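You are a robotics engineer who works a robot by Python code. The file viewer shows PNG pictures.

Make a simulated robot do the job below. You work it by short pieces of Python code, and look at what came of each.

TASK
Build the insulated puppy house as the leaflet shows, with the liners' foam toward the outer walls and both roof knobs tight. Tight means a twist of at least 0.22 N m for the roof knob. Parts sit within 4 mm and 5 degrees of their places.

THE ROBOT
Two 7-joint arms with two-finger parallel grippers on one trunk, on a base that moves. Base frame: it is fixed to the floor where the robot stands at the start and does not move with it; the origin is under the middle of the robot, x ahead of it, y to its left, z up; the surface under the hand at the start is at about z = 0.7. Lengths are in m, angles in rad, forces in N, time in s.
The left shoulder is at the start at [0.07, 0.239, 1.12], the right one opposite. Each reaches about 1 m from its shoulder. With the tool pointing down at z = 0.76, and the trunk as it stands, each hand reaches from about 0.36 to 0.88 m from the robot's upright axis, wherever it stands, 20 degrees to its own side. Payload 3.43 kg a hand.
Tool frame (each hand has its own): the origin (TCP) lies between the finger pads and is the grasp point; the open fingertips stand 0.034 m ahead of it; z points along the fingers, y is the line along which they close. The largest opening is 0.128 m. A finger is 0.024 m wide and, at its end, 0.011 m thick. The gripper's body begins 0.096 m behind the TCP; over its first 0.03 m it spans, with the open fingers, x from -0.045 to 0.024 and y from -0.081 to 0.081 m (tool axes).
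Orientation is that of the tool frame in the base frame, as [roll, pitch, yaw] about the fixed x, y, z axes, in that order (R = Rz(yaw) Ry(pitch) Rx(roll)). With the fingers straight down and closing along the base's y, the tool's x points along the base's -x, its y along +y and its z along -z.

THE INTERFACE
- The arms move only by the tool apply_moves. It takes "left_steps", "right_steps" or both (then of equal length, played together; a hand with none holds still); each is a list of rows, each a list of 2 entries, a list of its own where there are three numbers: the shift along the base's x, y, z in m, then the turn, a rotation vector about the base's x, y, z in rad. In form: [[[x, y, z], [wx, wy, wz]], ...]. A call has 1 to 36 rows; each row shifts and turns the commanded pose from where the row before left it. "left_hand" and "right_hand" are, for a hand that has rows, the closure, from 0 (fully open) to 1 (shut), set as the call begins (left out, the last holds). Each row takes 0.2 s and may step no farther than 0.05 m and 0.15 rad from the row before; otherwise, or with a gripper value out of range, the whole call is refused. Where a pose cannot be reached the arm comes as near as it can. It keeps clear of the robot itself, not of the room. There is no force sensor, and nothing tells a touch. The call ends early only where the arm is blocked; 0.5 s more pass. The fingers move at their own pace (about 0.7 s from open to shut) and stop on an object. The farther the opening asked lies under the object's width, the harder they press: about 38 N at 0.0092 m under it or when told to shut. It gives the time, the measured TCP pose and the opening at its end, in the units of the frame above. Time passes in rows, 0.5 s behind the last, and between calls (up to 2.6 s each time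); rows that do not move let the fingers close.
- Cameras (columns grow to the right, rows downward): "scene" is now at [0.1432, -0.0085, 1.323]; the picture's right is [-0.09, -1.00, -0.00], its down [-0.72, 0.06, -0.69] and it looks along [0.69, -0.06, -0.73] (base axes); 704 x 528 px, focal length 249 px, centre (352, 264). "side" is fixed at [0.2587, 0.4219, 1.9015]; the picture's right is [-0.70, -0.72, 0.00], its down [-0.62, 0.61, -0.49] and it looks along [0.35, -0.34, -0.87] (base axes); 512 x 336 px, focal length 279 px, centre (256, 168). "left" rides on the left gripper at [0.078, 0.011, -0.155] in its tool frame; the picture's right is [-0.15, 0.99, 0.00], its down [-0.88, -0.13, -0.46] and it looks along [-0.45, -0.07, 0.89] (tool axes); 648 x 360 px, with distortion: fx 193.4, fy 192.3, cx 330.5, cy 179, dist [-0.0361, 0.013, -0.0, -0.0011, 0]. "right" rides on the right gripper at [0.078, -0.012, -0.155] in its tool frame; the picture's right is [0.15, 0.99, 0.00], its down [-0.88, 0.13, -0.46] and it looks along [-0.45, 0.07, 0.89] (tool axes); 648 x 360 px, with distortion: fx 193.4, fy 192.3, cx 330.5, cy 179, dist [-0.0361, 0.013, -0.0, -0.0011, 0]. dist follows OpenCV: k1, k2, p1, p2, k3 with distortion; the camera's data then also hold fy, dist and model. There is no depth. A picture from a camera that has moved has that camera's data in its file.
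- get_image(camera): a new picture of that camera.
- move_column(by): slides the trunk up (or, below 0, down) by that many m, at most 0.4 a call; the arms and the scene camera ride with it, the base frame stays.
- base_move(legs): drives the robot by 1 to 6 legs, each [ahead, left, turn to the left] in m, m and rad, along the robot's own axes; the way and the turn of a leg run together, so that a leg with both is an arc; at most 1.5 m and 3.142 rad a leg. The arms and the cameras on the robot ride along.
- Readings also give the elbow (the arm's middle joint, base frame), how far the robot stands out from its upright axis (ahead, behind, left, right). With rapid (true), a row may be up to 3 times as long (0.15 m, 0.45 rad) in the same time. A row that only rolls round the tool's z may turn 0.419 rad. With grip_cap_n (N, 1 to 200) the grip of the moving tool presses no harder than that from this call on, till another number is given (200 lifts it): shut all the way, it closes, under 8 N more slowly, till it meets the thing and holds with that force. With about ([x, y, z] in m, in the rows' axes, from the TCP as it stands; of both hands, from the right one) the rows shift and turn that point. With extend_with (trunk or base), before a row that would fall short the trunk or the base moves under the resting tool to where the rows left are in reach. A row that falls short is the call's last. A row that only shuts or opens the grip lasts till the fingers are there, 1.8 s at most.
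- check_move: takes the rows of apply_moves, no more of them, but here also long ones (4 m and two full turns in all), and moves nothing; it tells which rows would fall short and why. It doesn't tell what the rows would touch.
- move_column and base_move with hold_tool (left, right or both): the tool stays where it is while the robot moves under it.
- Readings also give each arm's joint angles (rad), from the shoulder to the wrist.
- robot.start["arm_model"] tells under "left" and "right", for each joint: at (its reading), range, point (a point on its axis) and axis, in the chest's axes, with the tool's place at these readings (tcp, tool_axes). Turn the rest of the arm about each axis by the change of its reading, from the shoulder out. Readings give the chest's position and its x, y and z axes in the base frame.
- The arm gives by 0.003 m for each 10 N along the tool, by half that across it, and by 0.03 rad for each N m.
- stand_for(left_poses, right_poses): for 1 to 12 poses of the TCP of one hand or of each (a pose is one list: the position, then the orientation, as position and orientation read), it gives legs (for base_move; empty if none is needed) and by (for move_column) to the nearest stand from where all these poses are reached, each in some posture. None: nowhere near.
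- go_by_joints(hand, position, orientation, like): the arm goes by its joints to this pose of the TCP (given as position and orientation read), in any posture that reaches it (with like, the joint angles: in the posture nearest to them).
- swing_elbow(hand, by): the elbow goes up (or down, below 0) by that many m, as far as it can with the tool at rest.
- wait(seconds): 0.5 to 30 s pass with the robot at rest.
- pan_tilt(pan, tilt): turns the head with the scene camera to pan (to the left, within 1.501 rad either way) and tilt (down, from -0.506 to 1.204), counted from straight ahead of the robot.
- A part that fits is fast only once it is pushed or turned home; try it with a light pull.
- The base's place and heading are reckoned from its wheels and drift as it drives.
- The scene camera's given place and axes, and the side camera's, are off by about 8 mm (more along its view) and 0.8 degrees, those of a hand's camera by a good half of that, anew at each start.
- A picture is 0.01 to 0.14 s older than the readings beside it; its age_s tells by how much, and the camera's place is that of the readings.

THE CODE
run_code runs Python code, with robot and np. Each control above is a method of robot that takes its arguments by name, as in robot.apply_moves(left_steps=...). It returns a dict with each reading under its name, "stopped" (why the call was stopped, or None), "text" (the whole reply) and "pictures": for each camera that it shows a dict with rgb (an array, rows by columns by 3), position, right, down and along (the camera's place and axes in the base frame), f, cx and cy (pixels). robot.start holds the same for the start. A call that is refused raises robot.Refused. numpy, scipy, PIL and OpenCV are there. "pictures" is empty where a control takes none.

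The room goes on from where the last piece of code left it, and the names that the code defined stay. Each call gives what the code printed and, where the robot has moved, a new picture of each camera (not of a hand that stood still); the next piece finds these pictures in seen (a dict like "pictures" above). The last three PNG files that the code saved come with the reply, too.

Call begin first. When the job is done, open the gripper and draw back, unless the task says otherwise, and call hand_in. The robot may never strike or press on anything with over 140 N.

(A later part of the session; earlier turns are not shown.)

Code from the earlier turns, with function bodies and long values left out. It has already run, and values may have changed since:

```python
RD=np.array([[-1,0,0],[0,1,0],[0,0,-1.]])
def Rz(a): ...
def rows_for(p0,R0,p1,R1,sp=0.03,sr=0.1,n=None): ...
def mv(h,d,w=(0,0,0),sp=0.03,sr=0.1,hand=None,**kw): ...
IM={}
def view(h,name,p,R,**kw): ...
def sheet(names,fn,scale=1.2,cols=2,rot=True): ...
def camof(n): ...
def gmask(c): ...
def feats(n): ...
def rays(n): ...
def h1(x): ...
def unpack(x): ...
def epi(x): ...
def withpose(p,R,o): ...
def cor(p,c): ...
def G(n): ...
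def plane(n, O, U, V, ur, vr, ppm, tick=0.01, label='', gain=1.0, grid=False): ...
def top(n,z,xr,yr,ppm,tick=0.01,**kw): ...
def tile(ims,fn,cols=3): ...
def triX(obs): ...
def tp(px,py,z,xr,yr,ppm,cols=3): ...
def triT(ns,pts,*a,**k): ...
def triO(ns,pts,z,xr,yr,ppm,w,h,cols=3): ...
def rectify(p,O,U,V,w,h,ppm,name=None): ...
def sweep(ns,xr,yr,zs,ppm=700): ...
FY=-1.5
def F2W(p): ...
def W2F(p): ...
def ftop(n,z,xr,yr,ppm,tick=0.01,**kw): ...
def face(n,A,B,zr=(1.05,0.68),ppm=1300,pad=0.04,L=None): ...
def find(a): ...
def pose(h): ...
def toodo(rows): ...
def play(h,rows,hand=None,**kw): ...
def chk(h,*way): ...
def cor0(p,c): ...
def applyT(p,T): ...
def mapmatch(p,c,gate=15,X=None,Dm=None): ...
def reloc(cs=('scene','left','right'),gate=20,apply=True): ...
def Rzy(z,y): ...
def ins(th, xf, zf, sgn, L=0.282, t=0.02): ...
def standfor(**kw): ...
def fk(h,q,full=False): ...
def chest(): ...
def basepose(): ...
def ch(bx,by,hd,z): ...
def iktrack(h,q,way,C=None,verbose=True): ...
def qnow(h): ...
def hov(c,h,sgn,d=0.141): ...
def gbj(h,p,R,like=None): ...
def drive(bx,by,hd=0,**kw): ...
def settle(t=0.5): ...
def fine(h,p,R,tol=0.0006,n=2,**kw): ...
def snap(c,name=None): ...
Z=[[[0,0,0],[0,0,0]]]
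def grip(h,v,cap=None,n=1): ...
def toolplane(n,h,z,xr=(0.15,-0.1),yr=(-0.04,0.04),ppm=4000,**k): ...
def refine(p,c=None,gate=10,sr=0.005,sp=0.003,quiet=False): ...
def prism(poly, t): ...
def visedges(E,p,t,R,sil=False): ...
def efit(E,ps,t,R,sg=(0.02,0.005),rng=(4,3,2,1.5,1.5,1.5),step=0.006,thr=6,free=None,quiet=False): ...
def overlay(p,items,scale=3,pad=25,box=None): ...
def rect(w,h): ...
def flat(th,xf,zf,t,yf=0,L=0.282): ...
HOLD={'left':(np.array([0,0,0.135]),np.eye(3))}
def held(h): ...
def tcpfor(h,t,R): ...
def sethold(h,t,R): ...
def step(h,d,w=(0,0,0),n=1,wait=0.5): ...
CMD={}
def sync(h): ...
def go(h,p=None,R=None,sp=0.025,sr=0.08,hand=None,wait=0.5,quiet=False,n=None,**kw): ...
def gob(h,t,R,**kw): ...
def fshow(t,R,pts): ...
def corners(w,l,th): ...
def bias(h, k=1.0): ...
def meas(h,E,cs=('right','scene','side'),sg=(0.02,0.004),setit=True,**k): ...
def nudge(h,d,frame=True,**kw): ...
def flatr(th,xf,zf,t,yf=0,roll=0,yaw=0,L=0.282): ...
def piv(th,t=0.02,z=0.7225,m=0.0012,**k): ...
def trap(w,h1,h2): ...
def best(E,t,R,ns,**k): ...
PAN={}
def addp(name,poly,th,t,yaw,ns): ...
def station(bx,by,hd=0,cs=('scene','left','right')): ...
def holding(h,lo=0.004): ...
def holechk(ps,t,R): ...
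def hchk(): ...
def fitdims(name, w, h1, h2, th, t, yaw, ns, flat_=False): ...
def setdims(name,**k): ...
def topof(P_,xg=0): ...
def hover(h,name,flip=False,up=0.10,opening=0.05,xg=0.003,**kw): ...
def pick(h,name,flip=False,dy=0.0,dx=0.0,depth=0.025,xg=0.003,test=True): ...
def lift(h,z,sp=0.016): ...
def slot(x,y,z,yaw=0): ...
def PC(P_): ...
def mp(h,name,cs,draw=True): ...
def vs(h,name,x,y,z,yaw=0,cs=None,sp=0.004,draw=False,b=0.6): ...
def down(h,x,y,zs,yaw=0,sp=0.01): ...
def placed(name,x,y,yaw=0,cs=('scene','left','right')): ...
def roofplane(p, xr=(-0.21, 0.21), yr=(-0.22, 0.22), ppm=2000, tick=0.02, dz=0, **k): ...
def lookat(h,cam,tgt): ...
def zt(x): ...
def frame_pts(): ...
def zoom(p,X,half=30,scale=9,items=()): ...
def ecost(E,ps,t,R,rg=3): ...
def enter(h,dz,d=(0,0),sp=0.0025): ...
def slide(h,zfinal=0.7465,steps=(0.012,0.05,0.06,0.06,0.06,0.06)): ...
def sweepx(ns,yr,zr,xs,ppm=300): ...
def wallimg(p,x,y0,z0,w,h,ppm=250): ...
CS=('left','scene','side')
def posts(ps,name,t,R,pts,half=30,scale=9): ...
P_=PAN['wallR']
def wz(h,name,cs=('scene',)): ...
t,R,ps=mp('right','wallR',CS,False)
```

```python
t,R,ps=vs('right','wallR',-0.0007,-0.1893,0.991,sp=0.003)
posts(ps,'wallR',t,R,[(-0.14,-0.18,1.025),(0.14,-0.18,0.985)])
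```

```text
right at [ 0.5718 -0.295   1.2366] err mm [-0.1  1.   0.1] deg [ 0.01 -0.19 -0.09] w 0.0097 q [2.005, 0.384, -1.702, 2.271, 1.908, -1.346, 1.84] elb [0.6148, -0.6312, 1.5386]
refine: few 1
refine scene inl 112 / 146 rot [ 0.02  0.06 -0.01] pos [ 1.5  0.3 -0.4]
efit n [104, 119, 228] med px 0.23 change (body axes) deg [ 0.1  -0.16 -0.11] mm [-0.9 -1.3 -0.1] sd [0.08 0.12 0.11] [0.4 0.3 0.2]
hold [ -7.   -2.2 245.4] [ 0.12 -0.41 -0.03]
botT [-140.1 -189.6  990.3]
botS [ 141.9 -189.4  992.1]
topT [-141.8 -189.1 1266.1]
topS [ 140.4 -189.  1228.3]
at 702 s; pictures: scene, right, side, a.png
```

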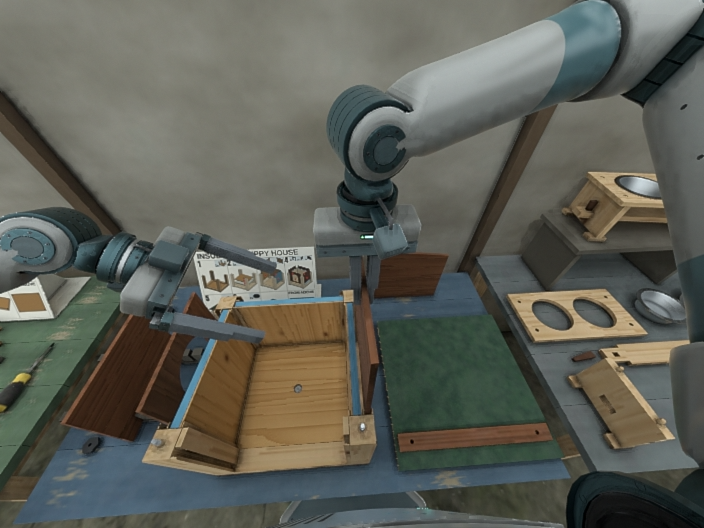

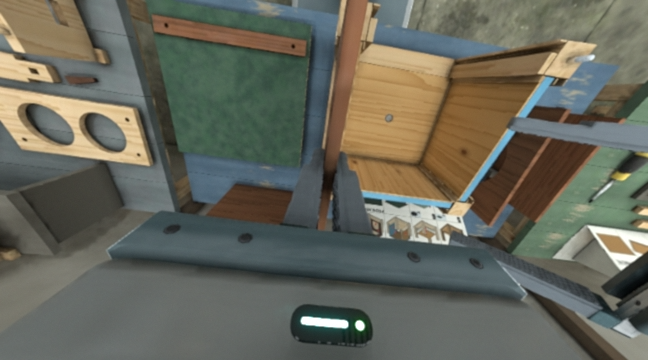

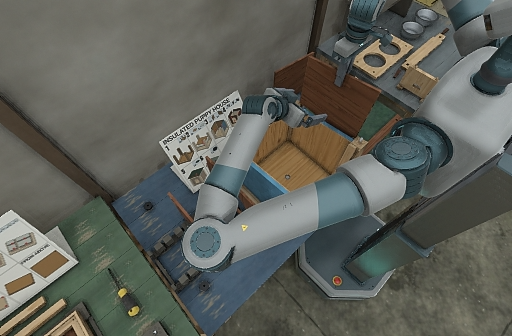

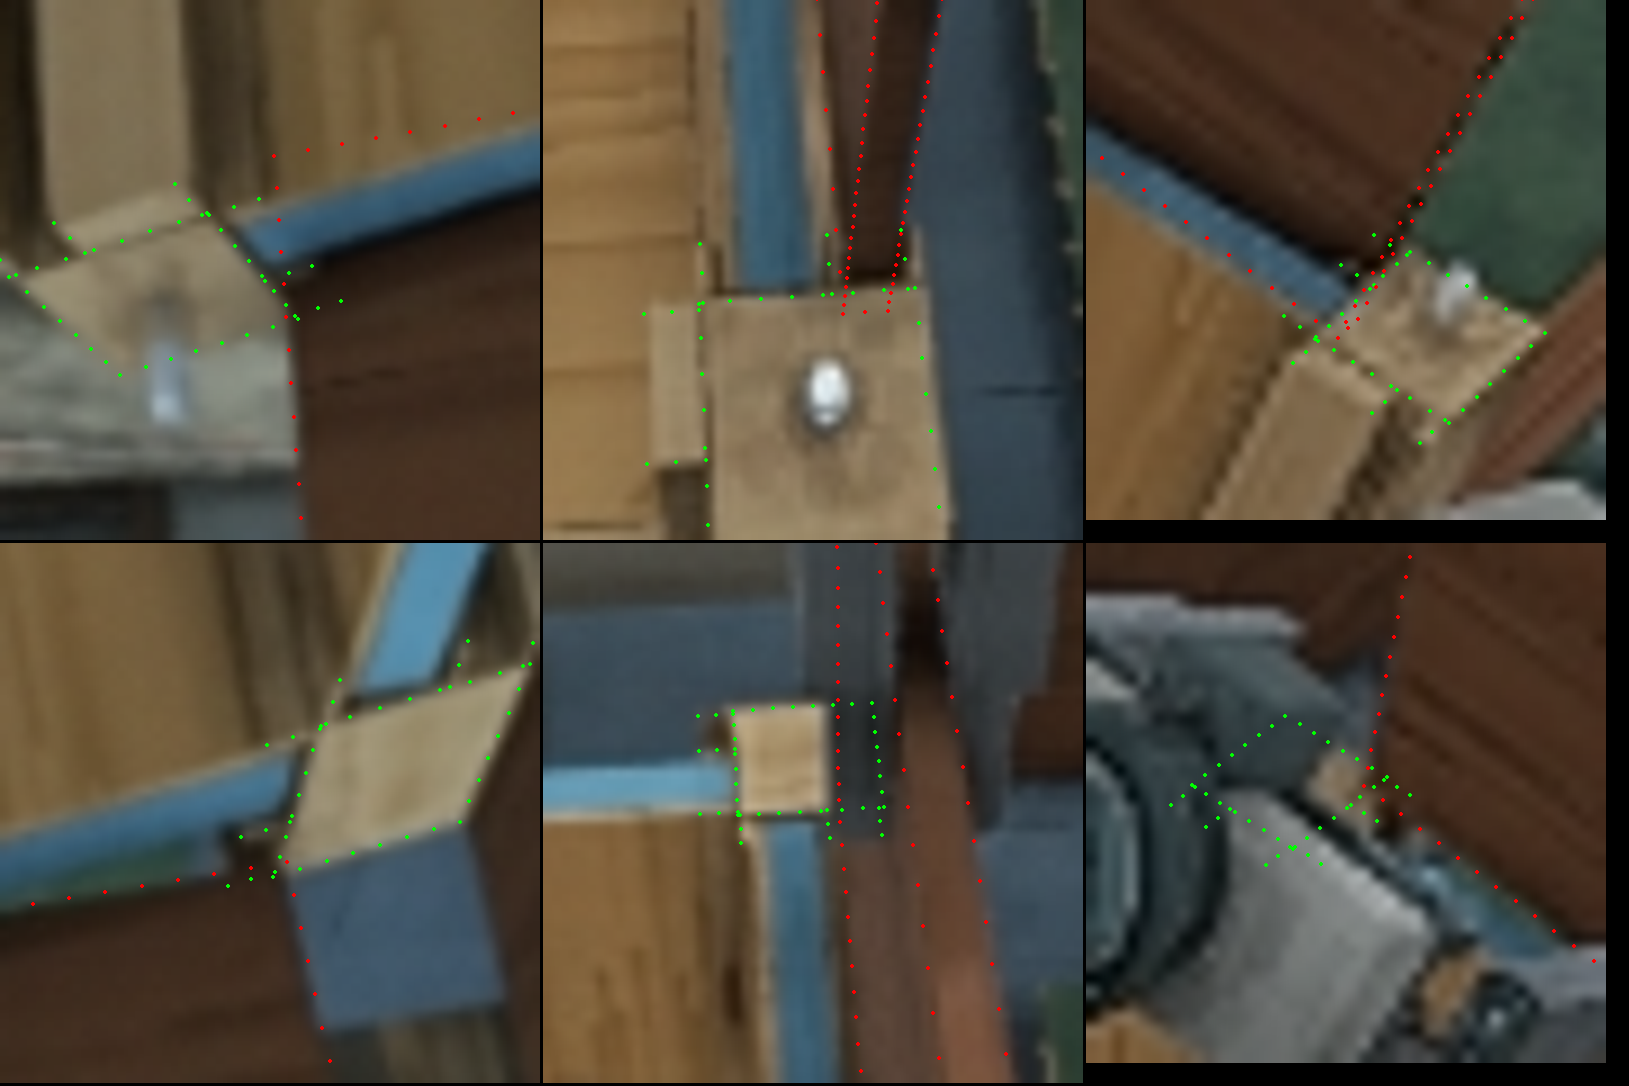

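```python
def peek(h,name,pts,cs=None):
    settle();ps=[refine(snap(c),quiet=True) if c!='side' else snap(c) for c in (cs or CS)];t,R=held(h);fshow(t,R,PC(PAN[name]))
    posts(ps,name,t,R,pts); return ps
enter('right',0.016,d=(-0.0006,0))
ps=peek('right','wallR',[(-0.14,-0.18,1.025),(0.14,-0.18,0.985)])
```

```text
entered mm [  0.7  -0.4 -16.1] of 16.0 turn deg [-0.05 -0.06  0.11]
refine: few 1
botT [-139.2 -190.5  974.2]
botS [ 142.8 -189.8  976.2]
topT [-141.1 -189.8 1250. ]
topS [ 141.2 -189.2 1212.4]
at 705 s; pictures: scene, right, side, a.png
```

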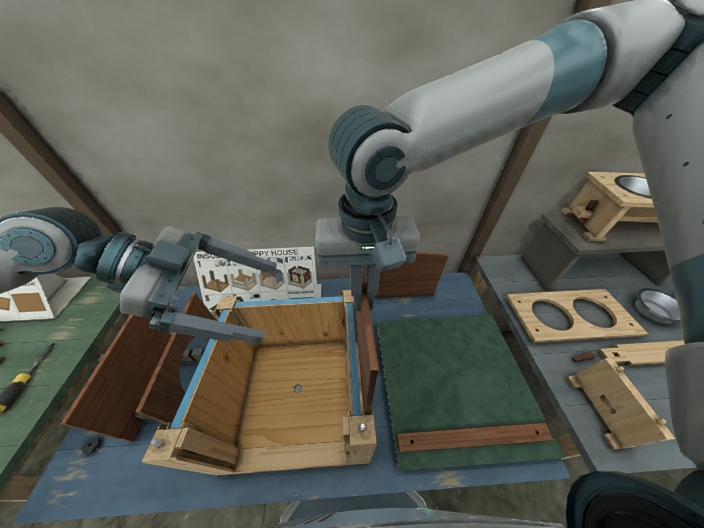

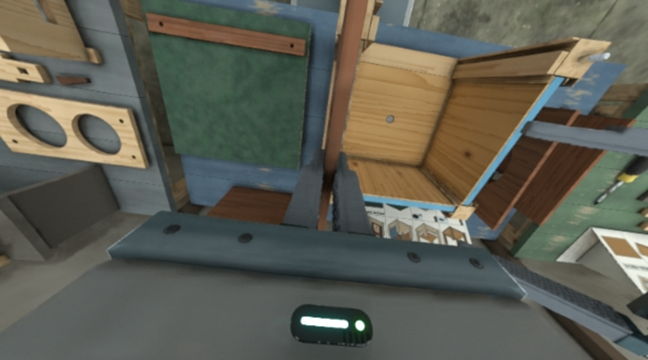

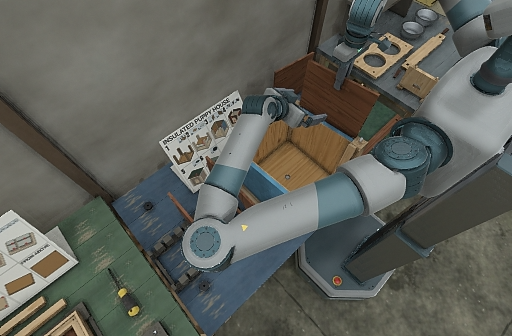

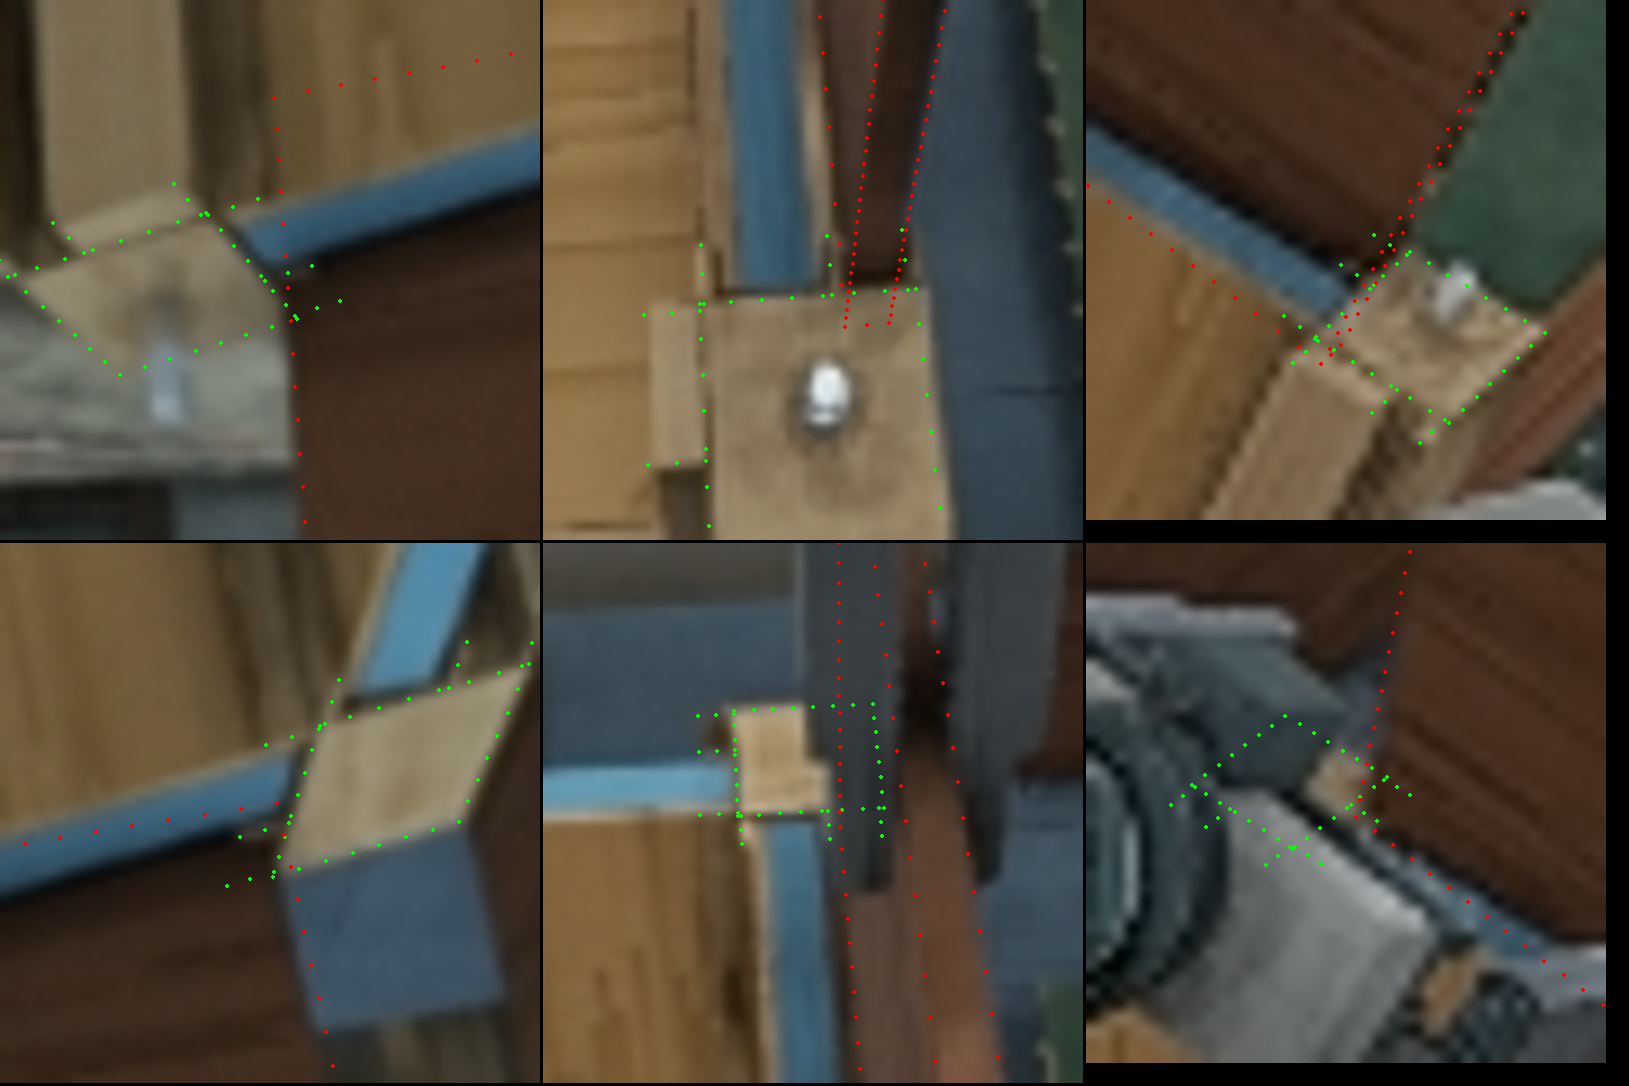

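```python
slide('right',1.043-HOLD['right'][0][2],steps=(0.012,0.05,0.06,0.06,0.06))
ps=peek('right','wallR',[(-0.14,-0.18,1.025),(0.0,-0.18,1.01)])
```

```text
right at [ 0.5715 -0.2955  1.2082] err mm [ 0.2  0.5 -0.3] deg [ 0.07 -0.19  0.03] w 0.0097 q [1.96, 0.379, -1.74, 2.297, 1.833, -1.318, 1.873] elb [0.6246, -0.6327, 1.5226]
right at [ 0.5725 -0.2961  1.158 ] err mm [ 1.2 -0.1 -0.5] deg [ 0.19 -0.14  0.03] w 0.0097 q [1.876, 0.36, -1.822, 2.318, 1.689, -1.272, 1.923] elb [0.6367, -0.6223, 1.4904]
right at [ 0.5726 -0.2978  1.0985] err mm [ 1.2 -1.8  0. ] deg [ 0.31  0.2  -0.03] w 0.0097 q [1.768, 0.342, -1.904, 2.313, 1.529, -1.243, 1.963] elb [0.6506, -0.6166, 1.4449]
right at [ 0.572  -0.2981  1.0501] err mm [ 0.6 -2.1 -1. ] deg [0.43 0.09 0.02] w 0.0097 q [1.684, 0.328, -1.979, 2.288, 1.401, -1.213, 1.988] elb [0.6573, -0.6137, 1.4078]
right at [ 0.5726 -0.2963  1.0435] err mm [ 1.3 -0.3 -0.5] deg [ 0.08  0.15 -0.09] w 0.0097 q [1.67, 0.319, -1.986, 2.279, 1.391, -1.215, 1.99] elb [0.6596, -0.6101, 1.4036]
bottom z 0.798067593560921
refine: few 7
botT [-141.  -190.7  798.1]
botS [ 141.  -190.3  797.8]
topT [-140.7 -190.5 1073.9]
topS [ 141.2 -190.2 1034. ]
at 715 s; pictures: scene, right, side, a.png
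```

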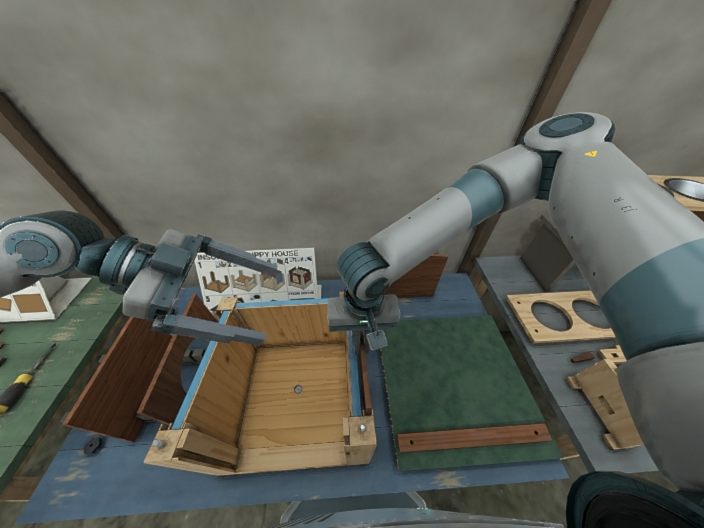

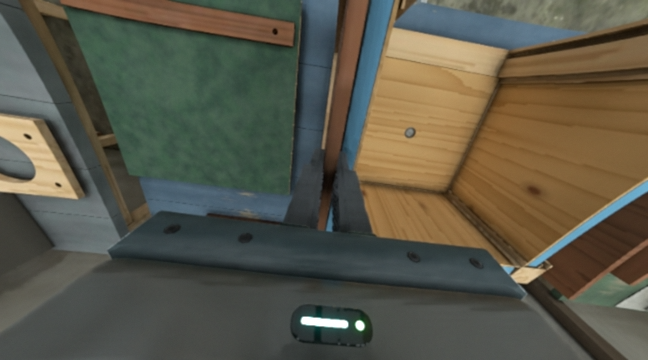

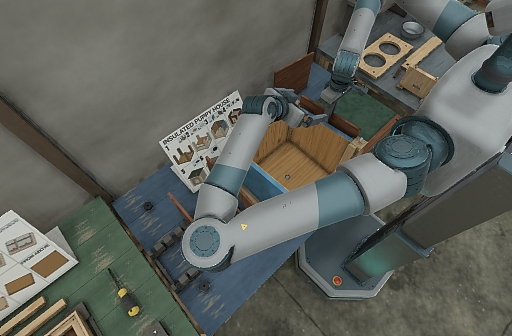

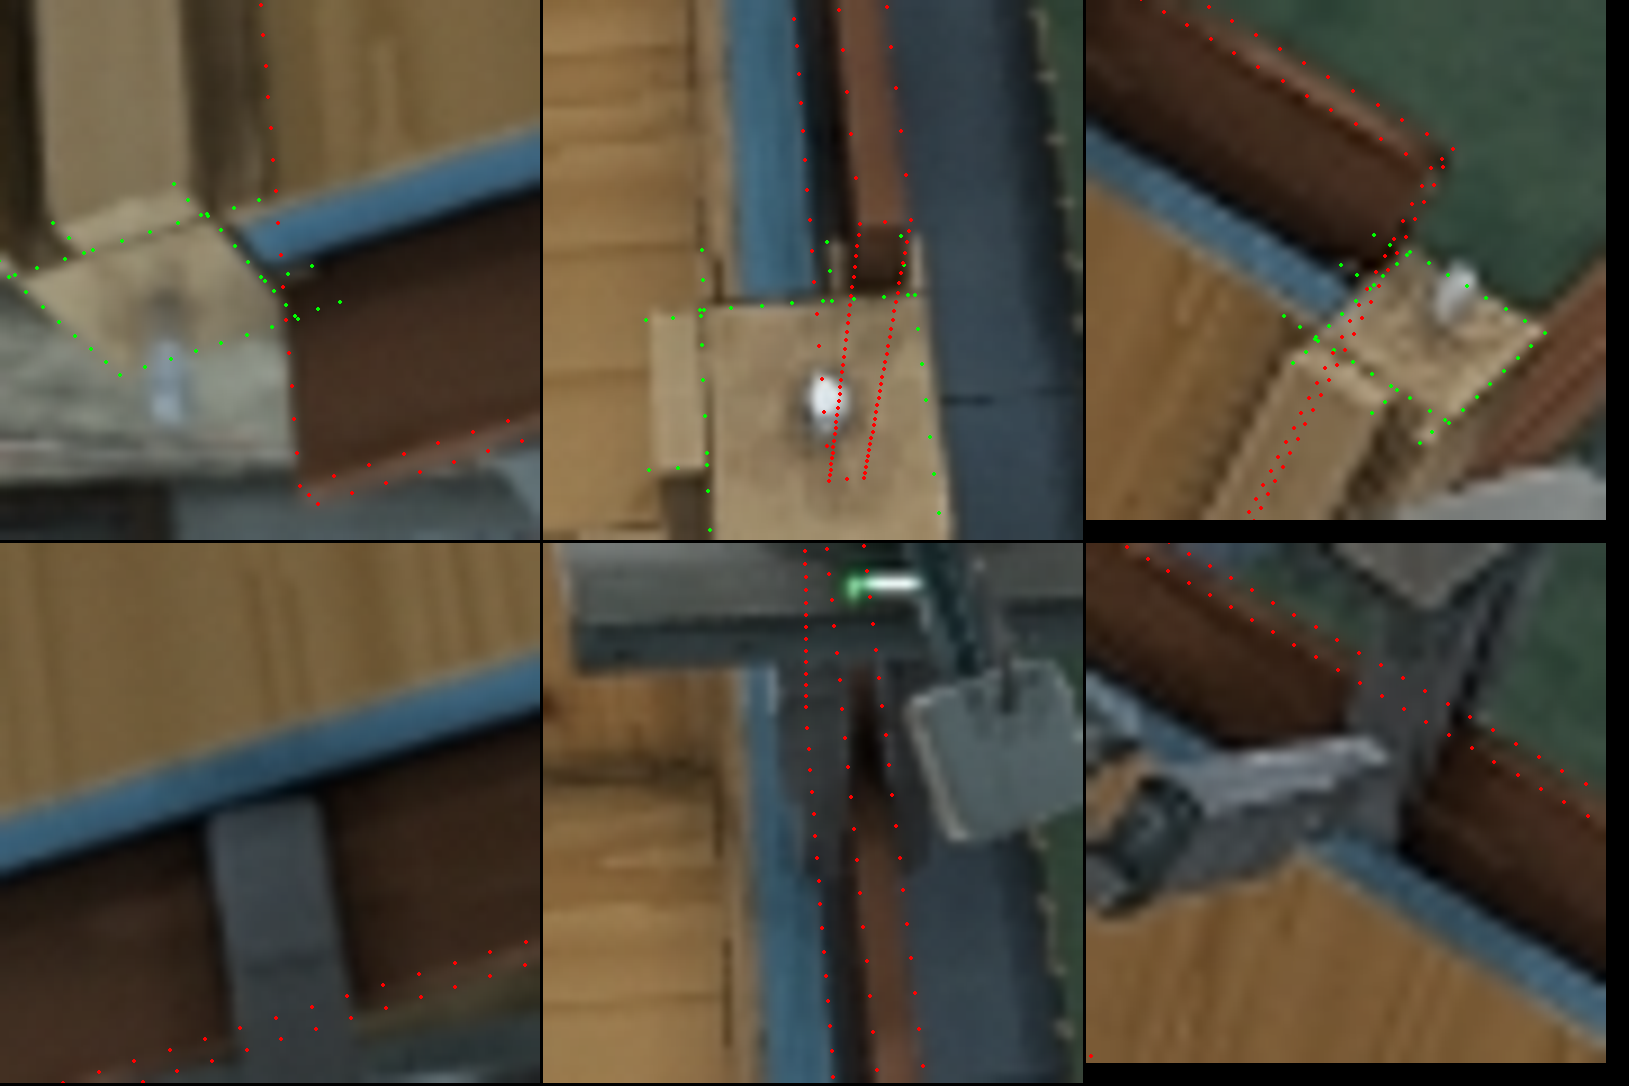

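```python
def ease(h,obs,O,U,caps,n=3):
    ims=[]
    for cap in caps:
        r=play(h,Z*n,hand=1.0,grip_cap_n=float(cap))
        p=snap(obs); ims.append(plane(p,O,U,[0,0,1],(-0.03,0.03),(0.075,-0.015),2500,0.01,label='%.2f'%cap))
        print('%.2f'%cap,r[h+'_grip_width'],end='; ')
        if r[h+'_grip_width']<0.008: break
    tile(ims,'a.png',12)
ease('right','left',F2W([-0.08,-0.185,1.0135]),Rz(FY)[:,0],[12,7]+list(np.arange(5.3,3.2,-0.1)))
```

```text
12.00 0.0098; 7.00 0.01; 5.30 0.01; 5.20 0.01; 5.10 0.01; 5.00 0.01; 4.90 0.01; 4.80 0.01; 4.70 0.01; 4.60 0.0099; 4.50 0.0;
at 724 s; pictures: scene, right, side, a.png
```

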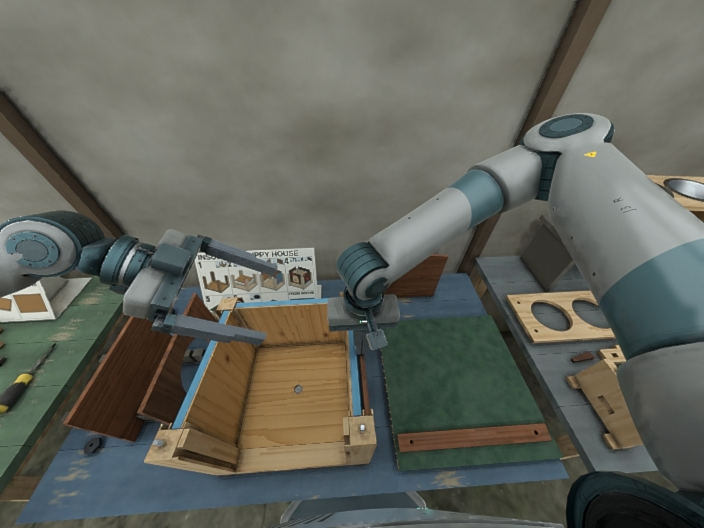

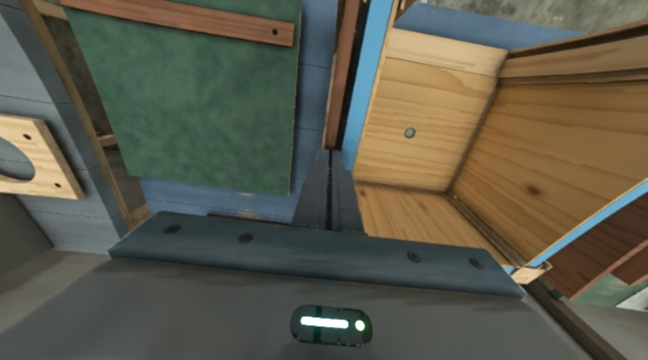

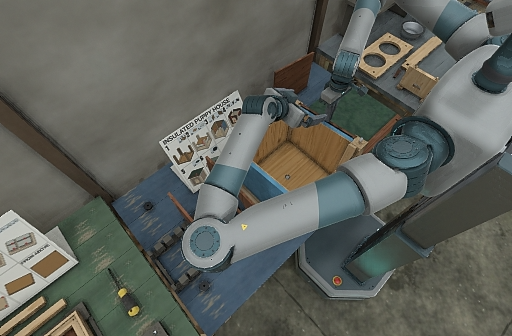

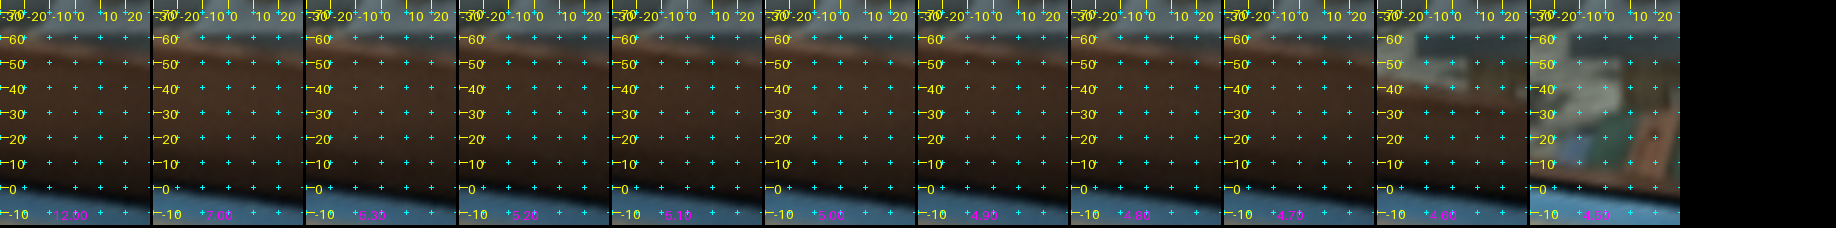

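```python
go('right',CMD['right'][0]+[0,0,0.10],sp=0.015,hand=1-0.036/0.128,grip_cap_n=200)
ps=placed('wallR',0,-0.189,0); import shutil; shutil.copy('a.png','b.png')
P_=PAN['wallL']; setdims('wallL',th=0.010); P_['R']=Rz(-91.5)@RD; P_['t']=np.array([0.9273,-0.5094,0.70])
tp_=topof(P_,0.0035)
iktrack('right',qnow('right'),[([0.75,-0.45,1.16],Rz(-45)@RD),(tp_+[0,0,0.11],P_['R']),(tp_+[0,0,-0.012],P_['R']),(tp_+[0,0,0.3],P_['R']),([0.75,-0.42,1.335],Rz(-45)@RD),([0.58,-0.30,1.335],Rz(-1.5)@RD)])
```

```text
right at [ 0.5715 -0.2946  1.1443] err mm [0.2 1.4 0.3] deg [-0.05 -0.19 -0.03] w 0.0361 q [1.85, 0.351, -1.84, 2.316, 1.653, -1.269, 1.936] elb [0.6432, -0.6223, 1.4797]
refine: few 7
right [ 0.75 -0.45  1.16] err 0.000 q [ 1.87  0.68 -1.93  1.89  1.74 -1.34  1.93] elbow [ 0.58 -0.74  1.47] wrist [ 0.75 -0.45  1.4 ]
right [ 0.927 -0.506  1.066] err 0.000 q [ 1.65  0.47 -1.97  1.11  1.8  -1.28  2.18] elbow [ 0.64 -0.66  1.39] wrist [ 0.93 -0.51  1.3 ]
right [ 0.927 -0.506  0.944] err 0.000 q [ 1.46  0.4  -1.99  0.97  1.76 -1.13  2.13] elbow [ 0.65 -0.63  1.32] wrist [ 0.93 -0.51  1.18]
right [ 0.927 -0.506  1.256] err 0.000 q [ 1.89  0.46 -1.91  1.07  1.92 -1.55  2.15] elbow [ 0.62 -0.66  1.49] wrist [ 0.93 -0.51  1.49]
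right [ 0.75  -0.42   1.335] err 0.000 q [ 2.07  0.6  -1.76  1.75  1.99 -1.6   1.89] elbow [ 0.57 -0.71  1.55] wrist [ 0.75 -0.42  1.57]
right [ 0.58  -0.3    1.335] err 0.000 q [ 2.1   0.42 -1.56  2.14  2.1  -1.5   1.72] elbow [ 0.59 -0.64  1.58] wrist [ 0.58 -0.3   1.57]
at 727 s; pictures: scene, right, side, a.png, b.png
```

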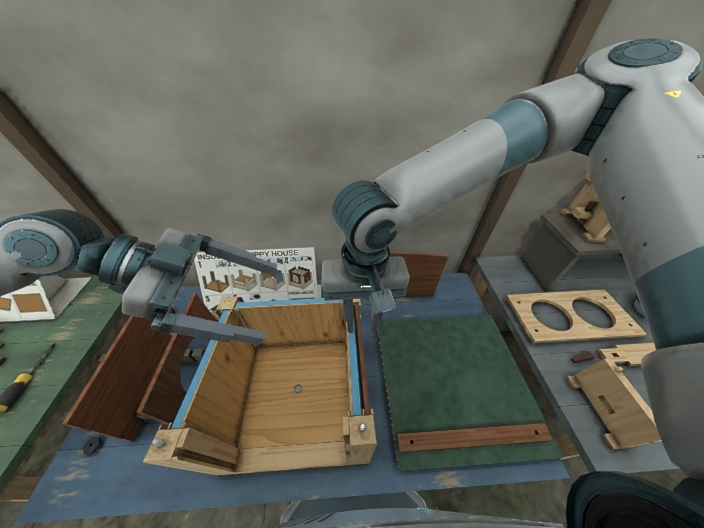

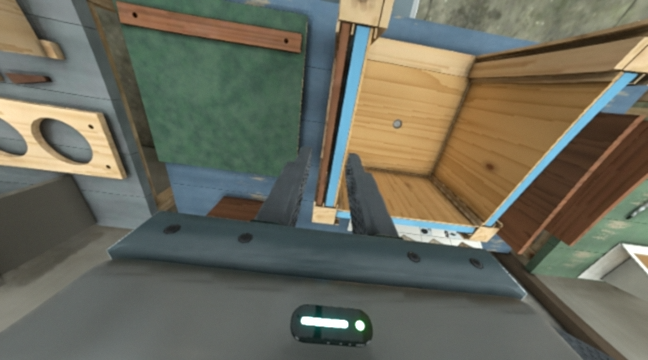

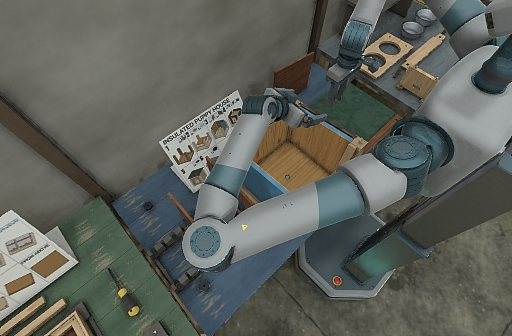

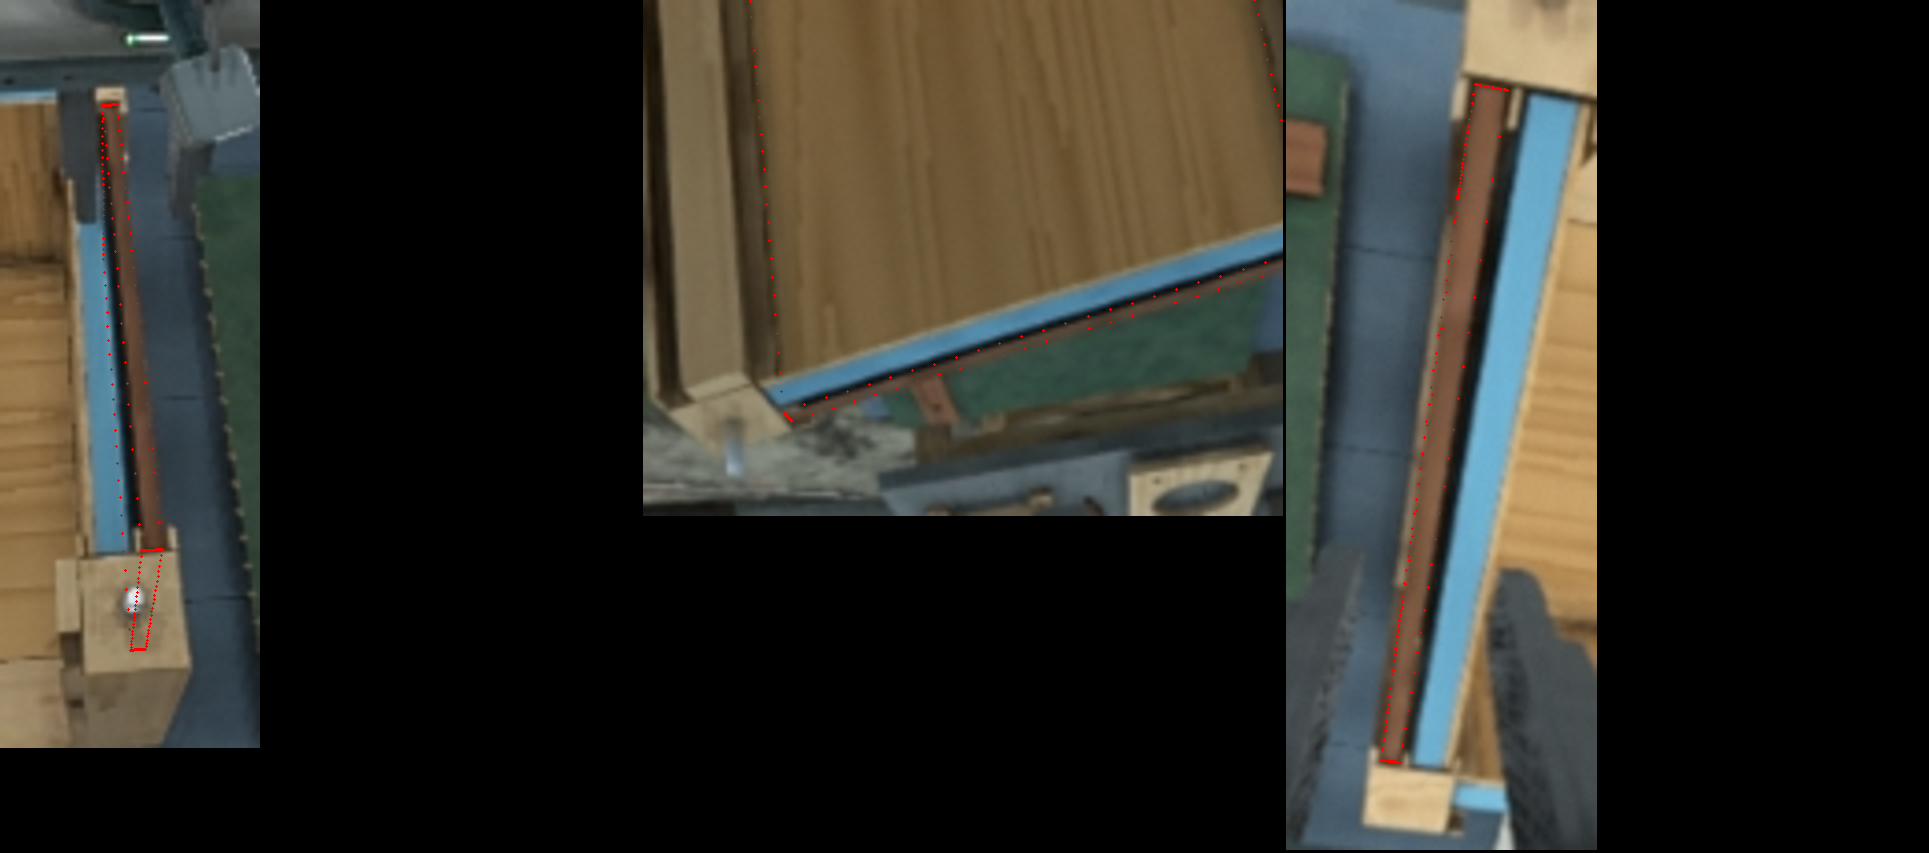

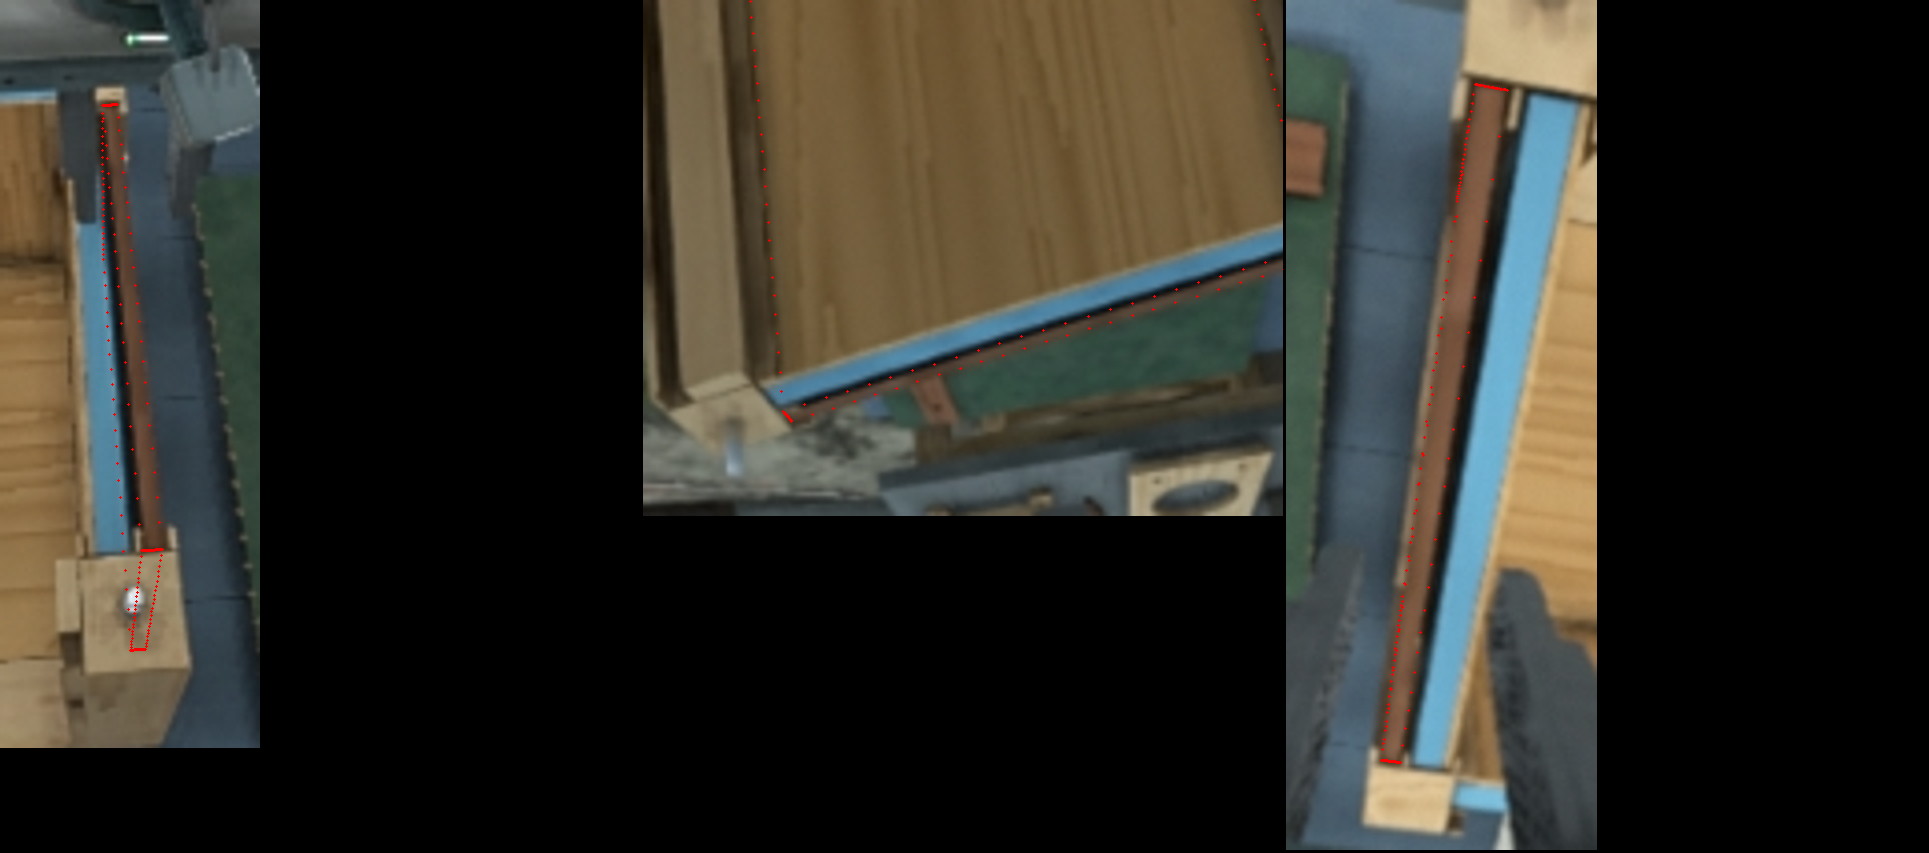

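```python
go('right',[0.75,-0.47,1.16],Rz(-45)@RD,sp=0.025)
IM['rw1']=refine(snap('right'))
go('right',[0.85,-0.52,1.12],Rz(-91.5)@RD,sp=0.025)
IM['rw2']=refine(snap('right'))
t,R=best(P_['E'],P_['t'],P_['R'],['rw1','rw2','scR'])
p=hover('right','wallL',False,up=0.11,opening=0.036,sp=0.012)
```

```text
right at [ 0.7478 -0.4716  1.16  ] err mm [-2.2 -1.6 -0. ] deg [0.1  0.15 0.12] w 0.0361 q [1.881, 0.726, -1.937, 1.915, 1.74, -1.347, 1.902] elb [0.5677, -0.7659, 1.4695]
refine right inl 43 / 68 rot [-0.07  0.02 -0.  ] pos [ 0.7  0.2 -1. ]
right at [ 0.8498 -0.5198  1.1211] err mm [-0.2  0.2  1.1] deg [-0.06 -0.03  0.32] w 0.0361 q [1.787, 0.663, -1.974, 1.532, 1.756, -1.309, 2.395] elb [0.592, -0.745, 1.4391]
refine right inl 28 / 37 rot [-0.1  -0.11 -0.04] pos [0.7 0.3 0.9]
efit n [137, 165, 161] med px 0.22 change (body axes) deg [ 0.28  0.03 -0.25] mm [-0.4 -0.3  1.6] sd [0.1  0.16 0.13] [0.5 0.4 0.7]
[ 0.927  -0.5098  0.6984] yaw/lean [ -0.28   0.03 -91.25]
right at [ 0.9278 -0.5077  1.0676] err mm [ 0.4 -1.3  1.2] deg [-0.05  0.09 -0.14] w 0.0361 q [1.651, 0.485, -1.955, 1.143, 1.784, -1.286, 2.206] elb [0.6355, -0.6807, 1.3931]
at 737 s; pictures: scene, right, side, a.png
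```

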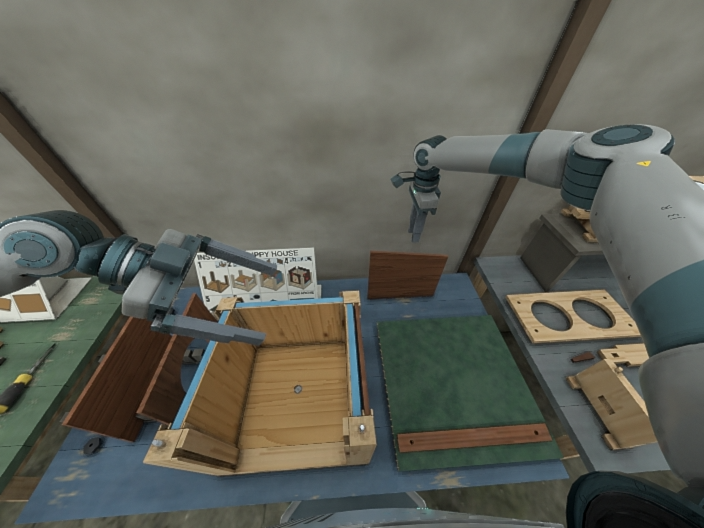

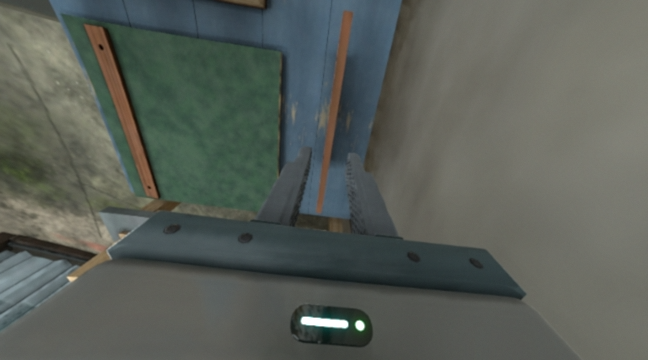

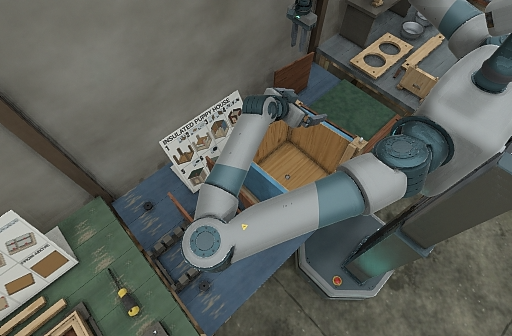

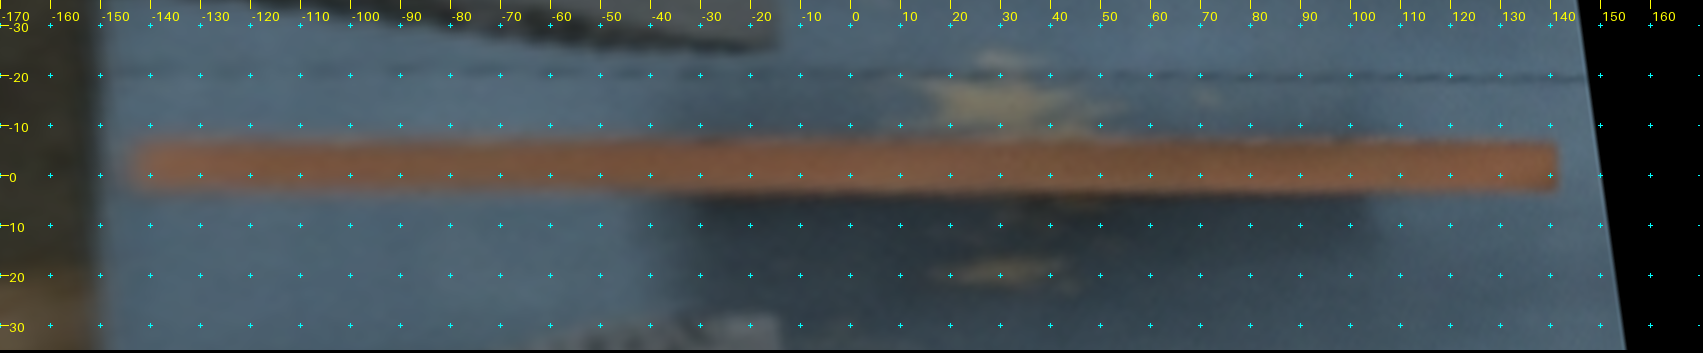

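```python
g,Rt=pick('right','wallL',False,dy=-0.0017,dx=-0.0005,depth=0.013,xg=0.0035)
lift('right',1.22)
go('right',[0.76,-0.43,1.335],Rz(-45)@RD,sp=0.016,sr=0.06); holding('right')
go('right',[0.578,-0.297,1.335],Rz(-1.5)@RD,sp=0.016,sr=0.06); holding('right')
t,R,ps=mp('right','wallL',CS)
```

```text
right at [ 0.9258 -0.5084  0.9428] err mm [ 0.1 -2.1 -0.7] deg [-0.05  0.09 -0.14] w 0.0361 q [1.449, 0.433, -1.944, 1.005, 1.709, -1.152, 2.157] elb [0.6386, -0.656, 1.3126]
right width 0.0198 [ 0.9259 -0.5101  0.9434]
right width 0.0097 [ 0.9256 -0.51    0.943 ]
hold [ -1.5  -1.2 243. ] [ 0.26 -0.4  -0.14]
right at [ 0.7594 -0.4324  1.3332] err mm [-0.6 -2.4 -1.8] deg [ 0.1   0.39 -0.34] w 0.0097 q [2.025, 0.623, -1.691, 1.731, 1.96, -1.656, 1.888] elb [0.5734, -0.7243, 1.5314]
right at [ 0.5774 -0.297   1.3348] err mm [-0.6  0.  -0.2] deg [ 0.1   0.23 -0.3 ] w 0.0097 q [2.053, 0.414, -1.497, 2.157, 2.084, -1.543, 1.778] elb [0.6034, -0.6458, 1.5663]
refine: few 3
refine scene inl 107 / 140 rot [ 0.02  0.05 -0.02] pos [ 1.2  0.1 -0.6]
efit n [56, 105, 237] med px 0.21 change (body axes) deg [-0.28 -0.08  0.18] mm [-0.8 -0.8 -0. ] sd [0.07 0.12 0.09] [0.4 0.3 0.3]
hold [ -2.3  -2.  242.9] [-0.02 -0.48  0.04]
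botT [-139.7 -190.3 1091.2]
botS [ 142.2 -192.  1092.5]
topT [-141.  -190.8 1367. ]
topS [ 141.2 -192.4 1328.7]
at 759 s; pictures: scene, right, side, a.png
```

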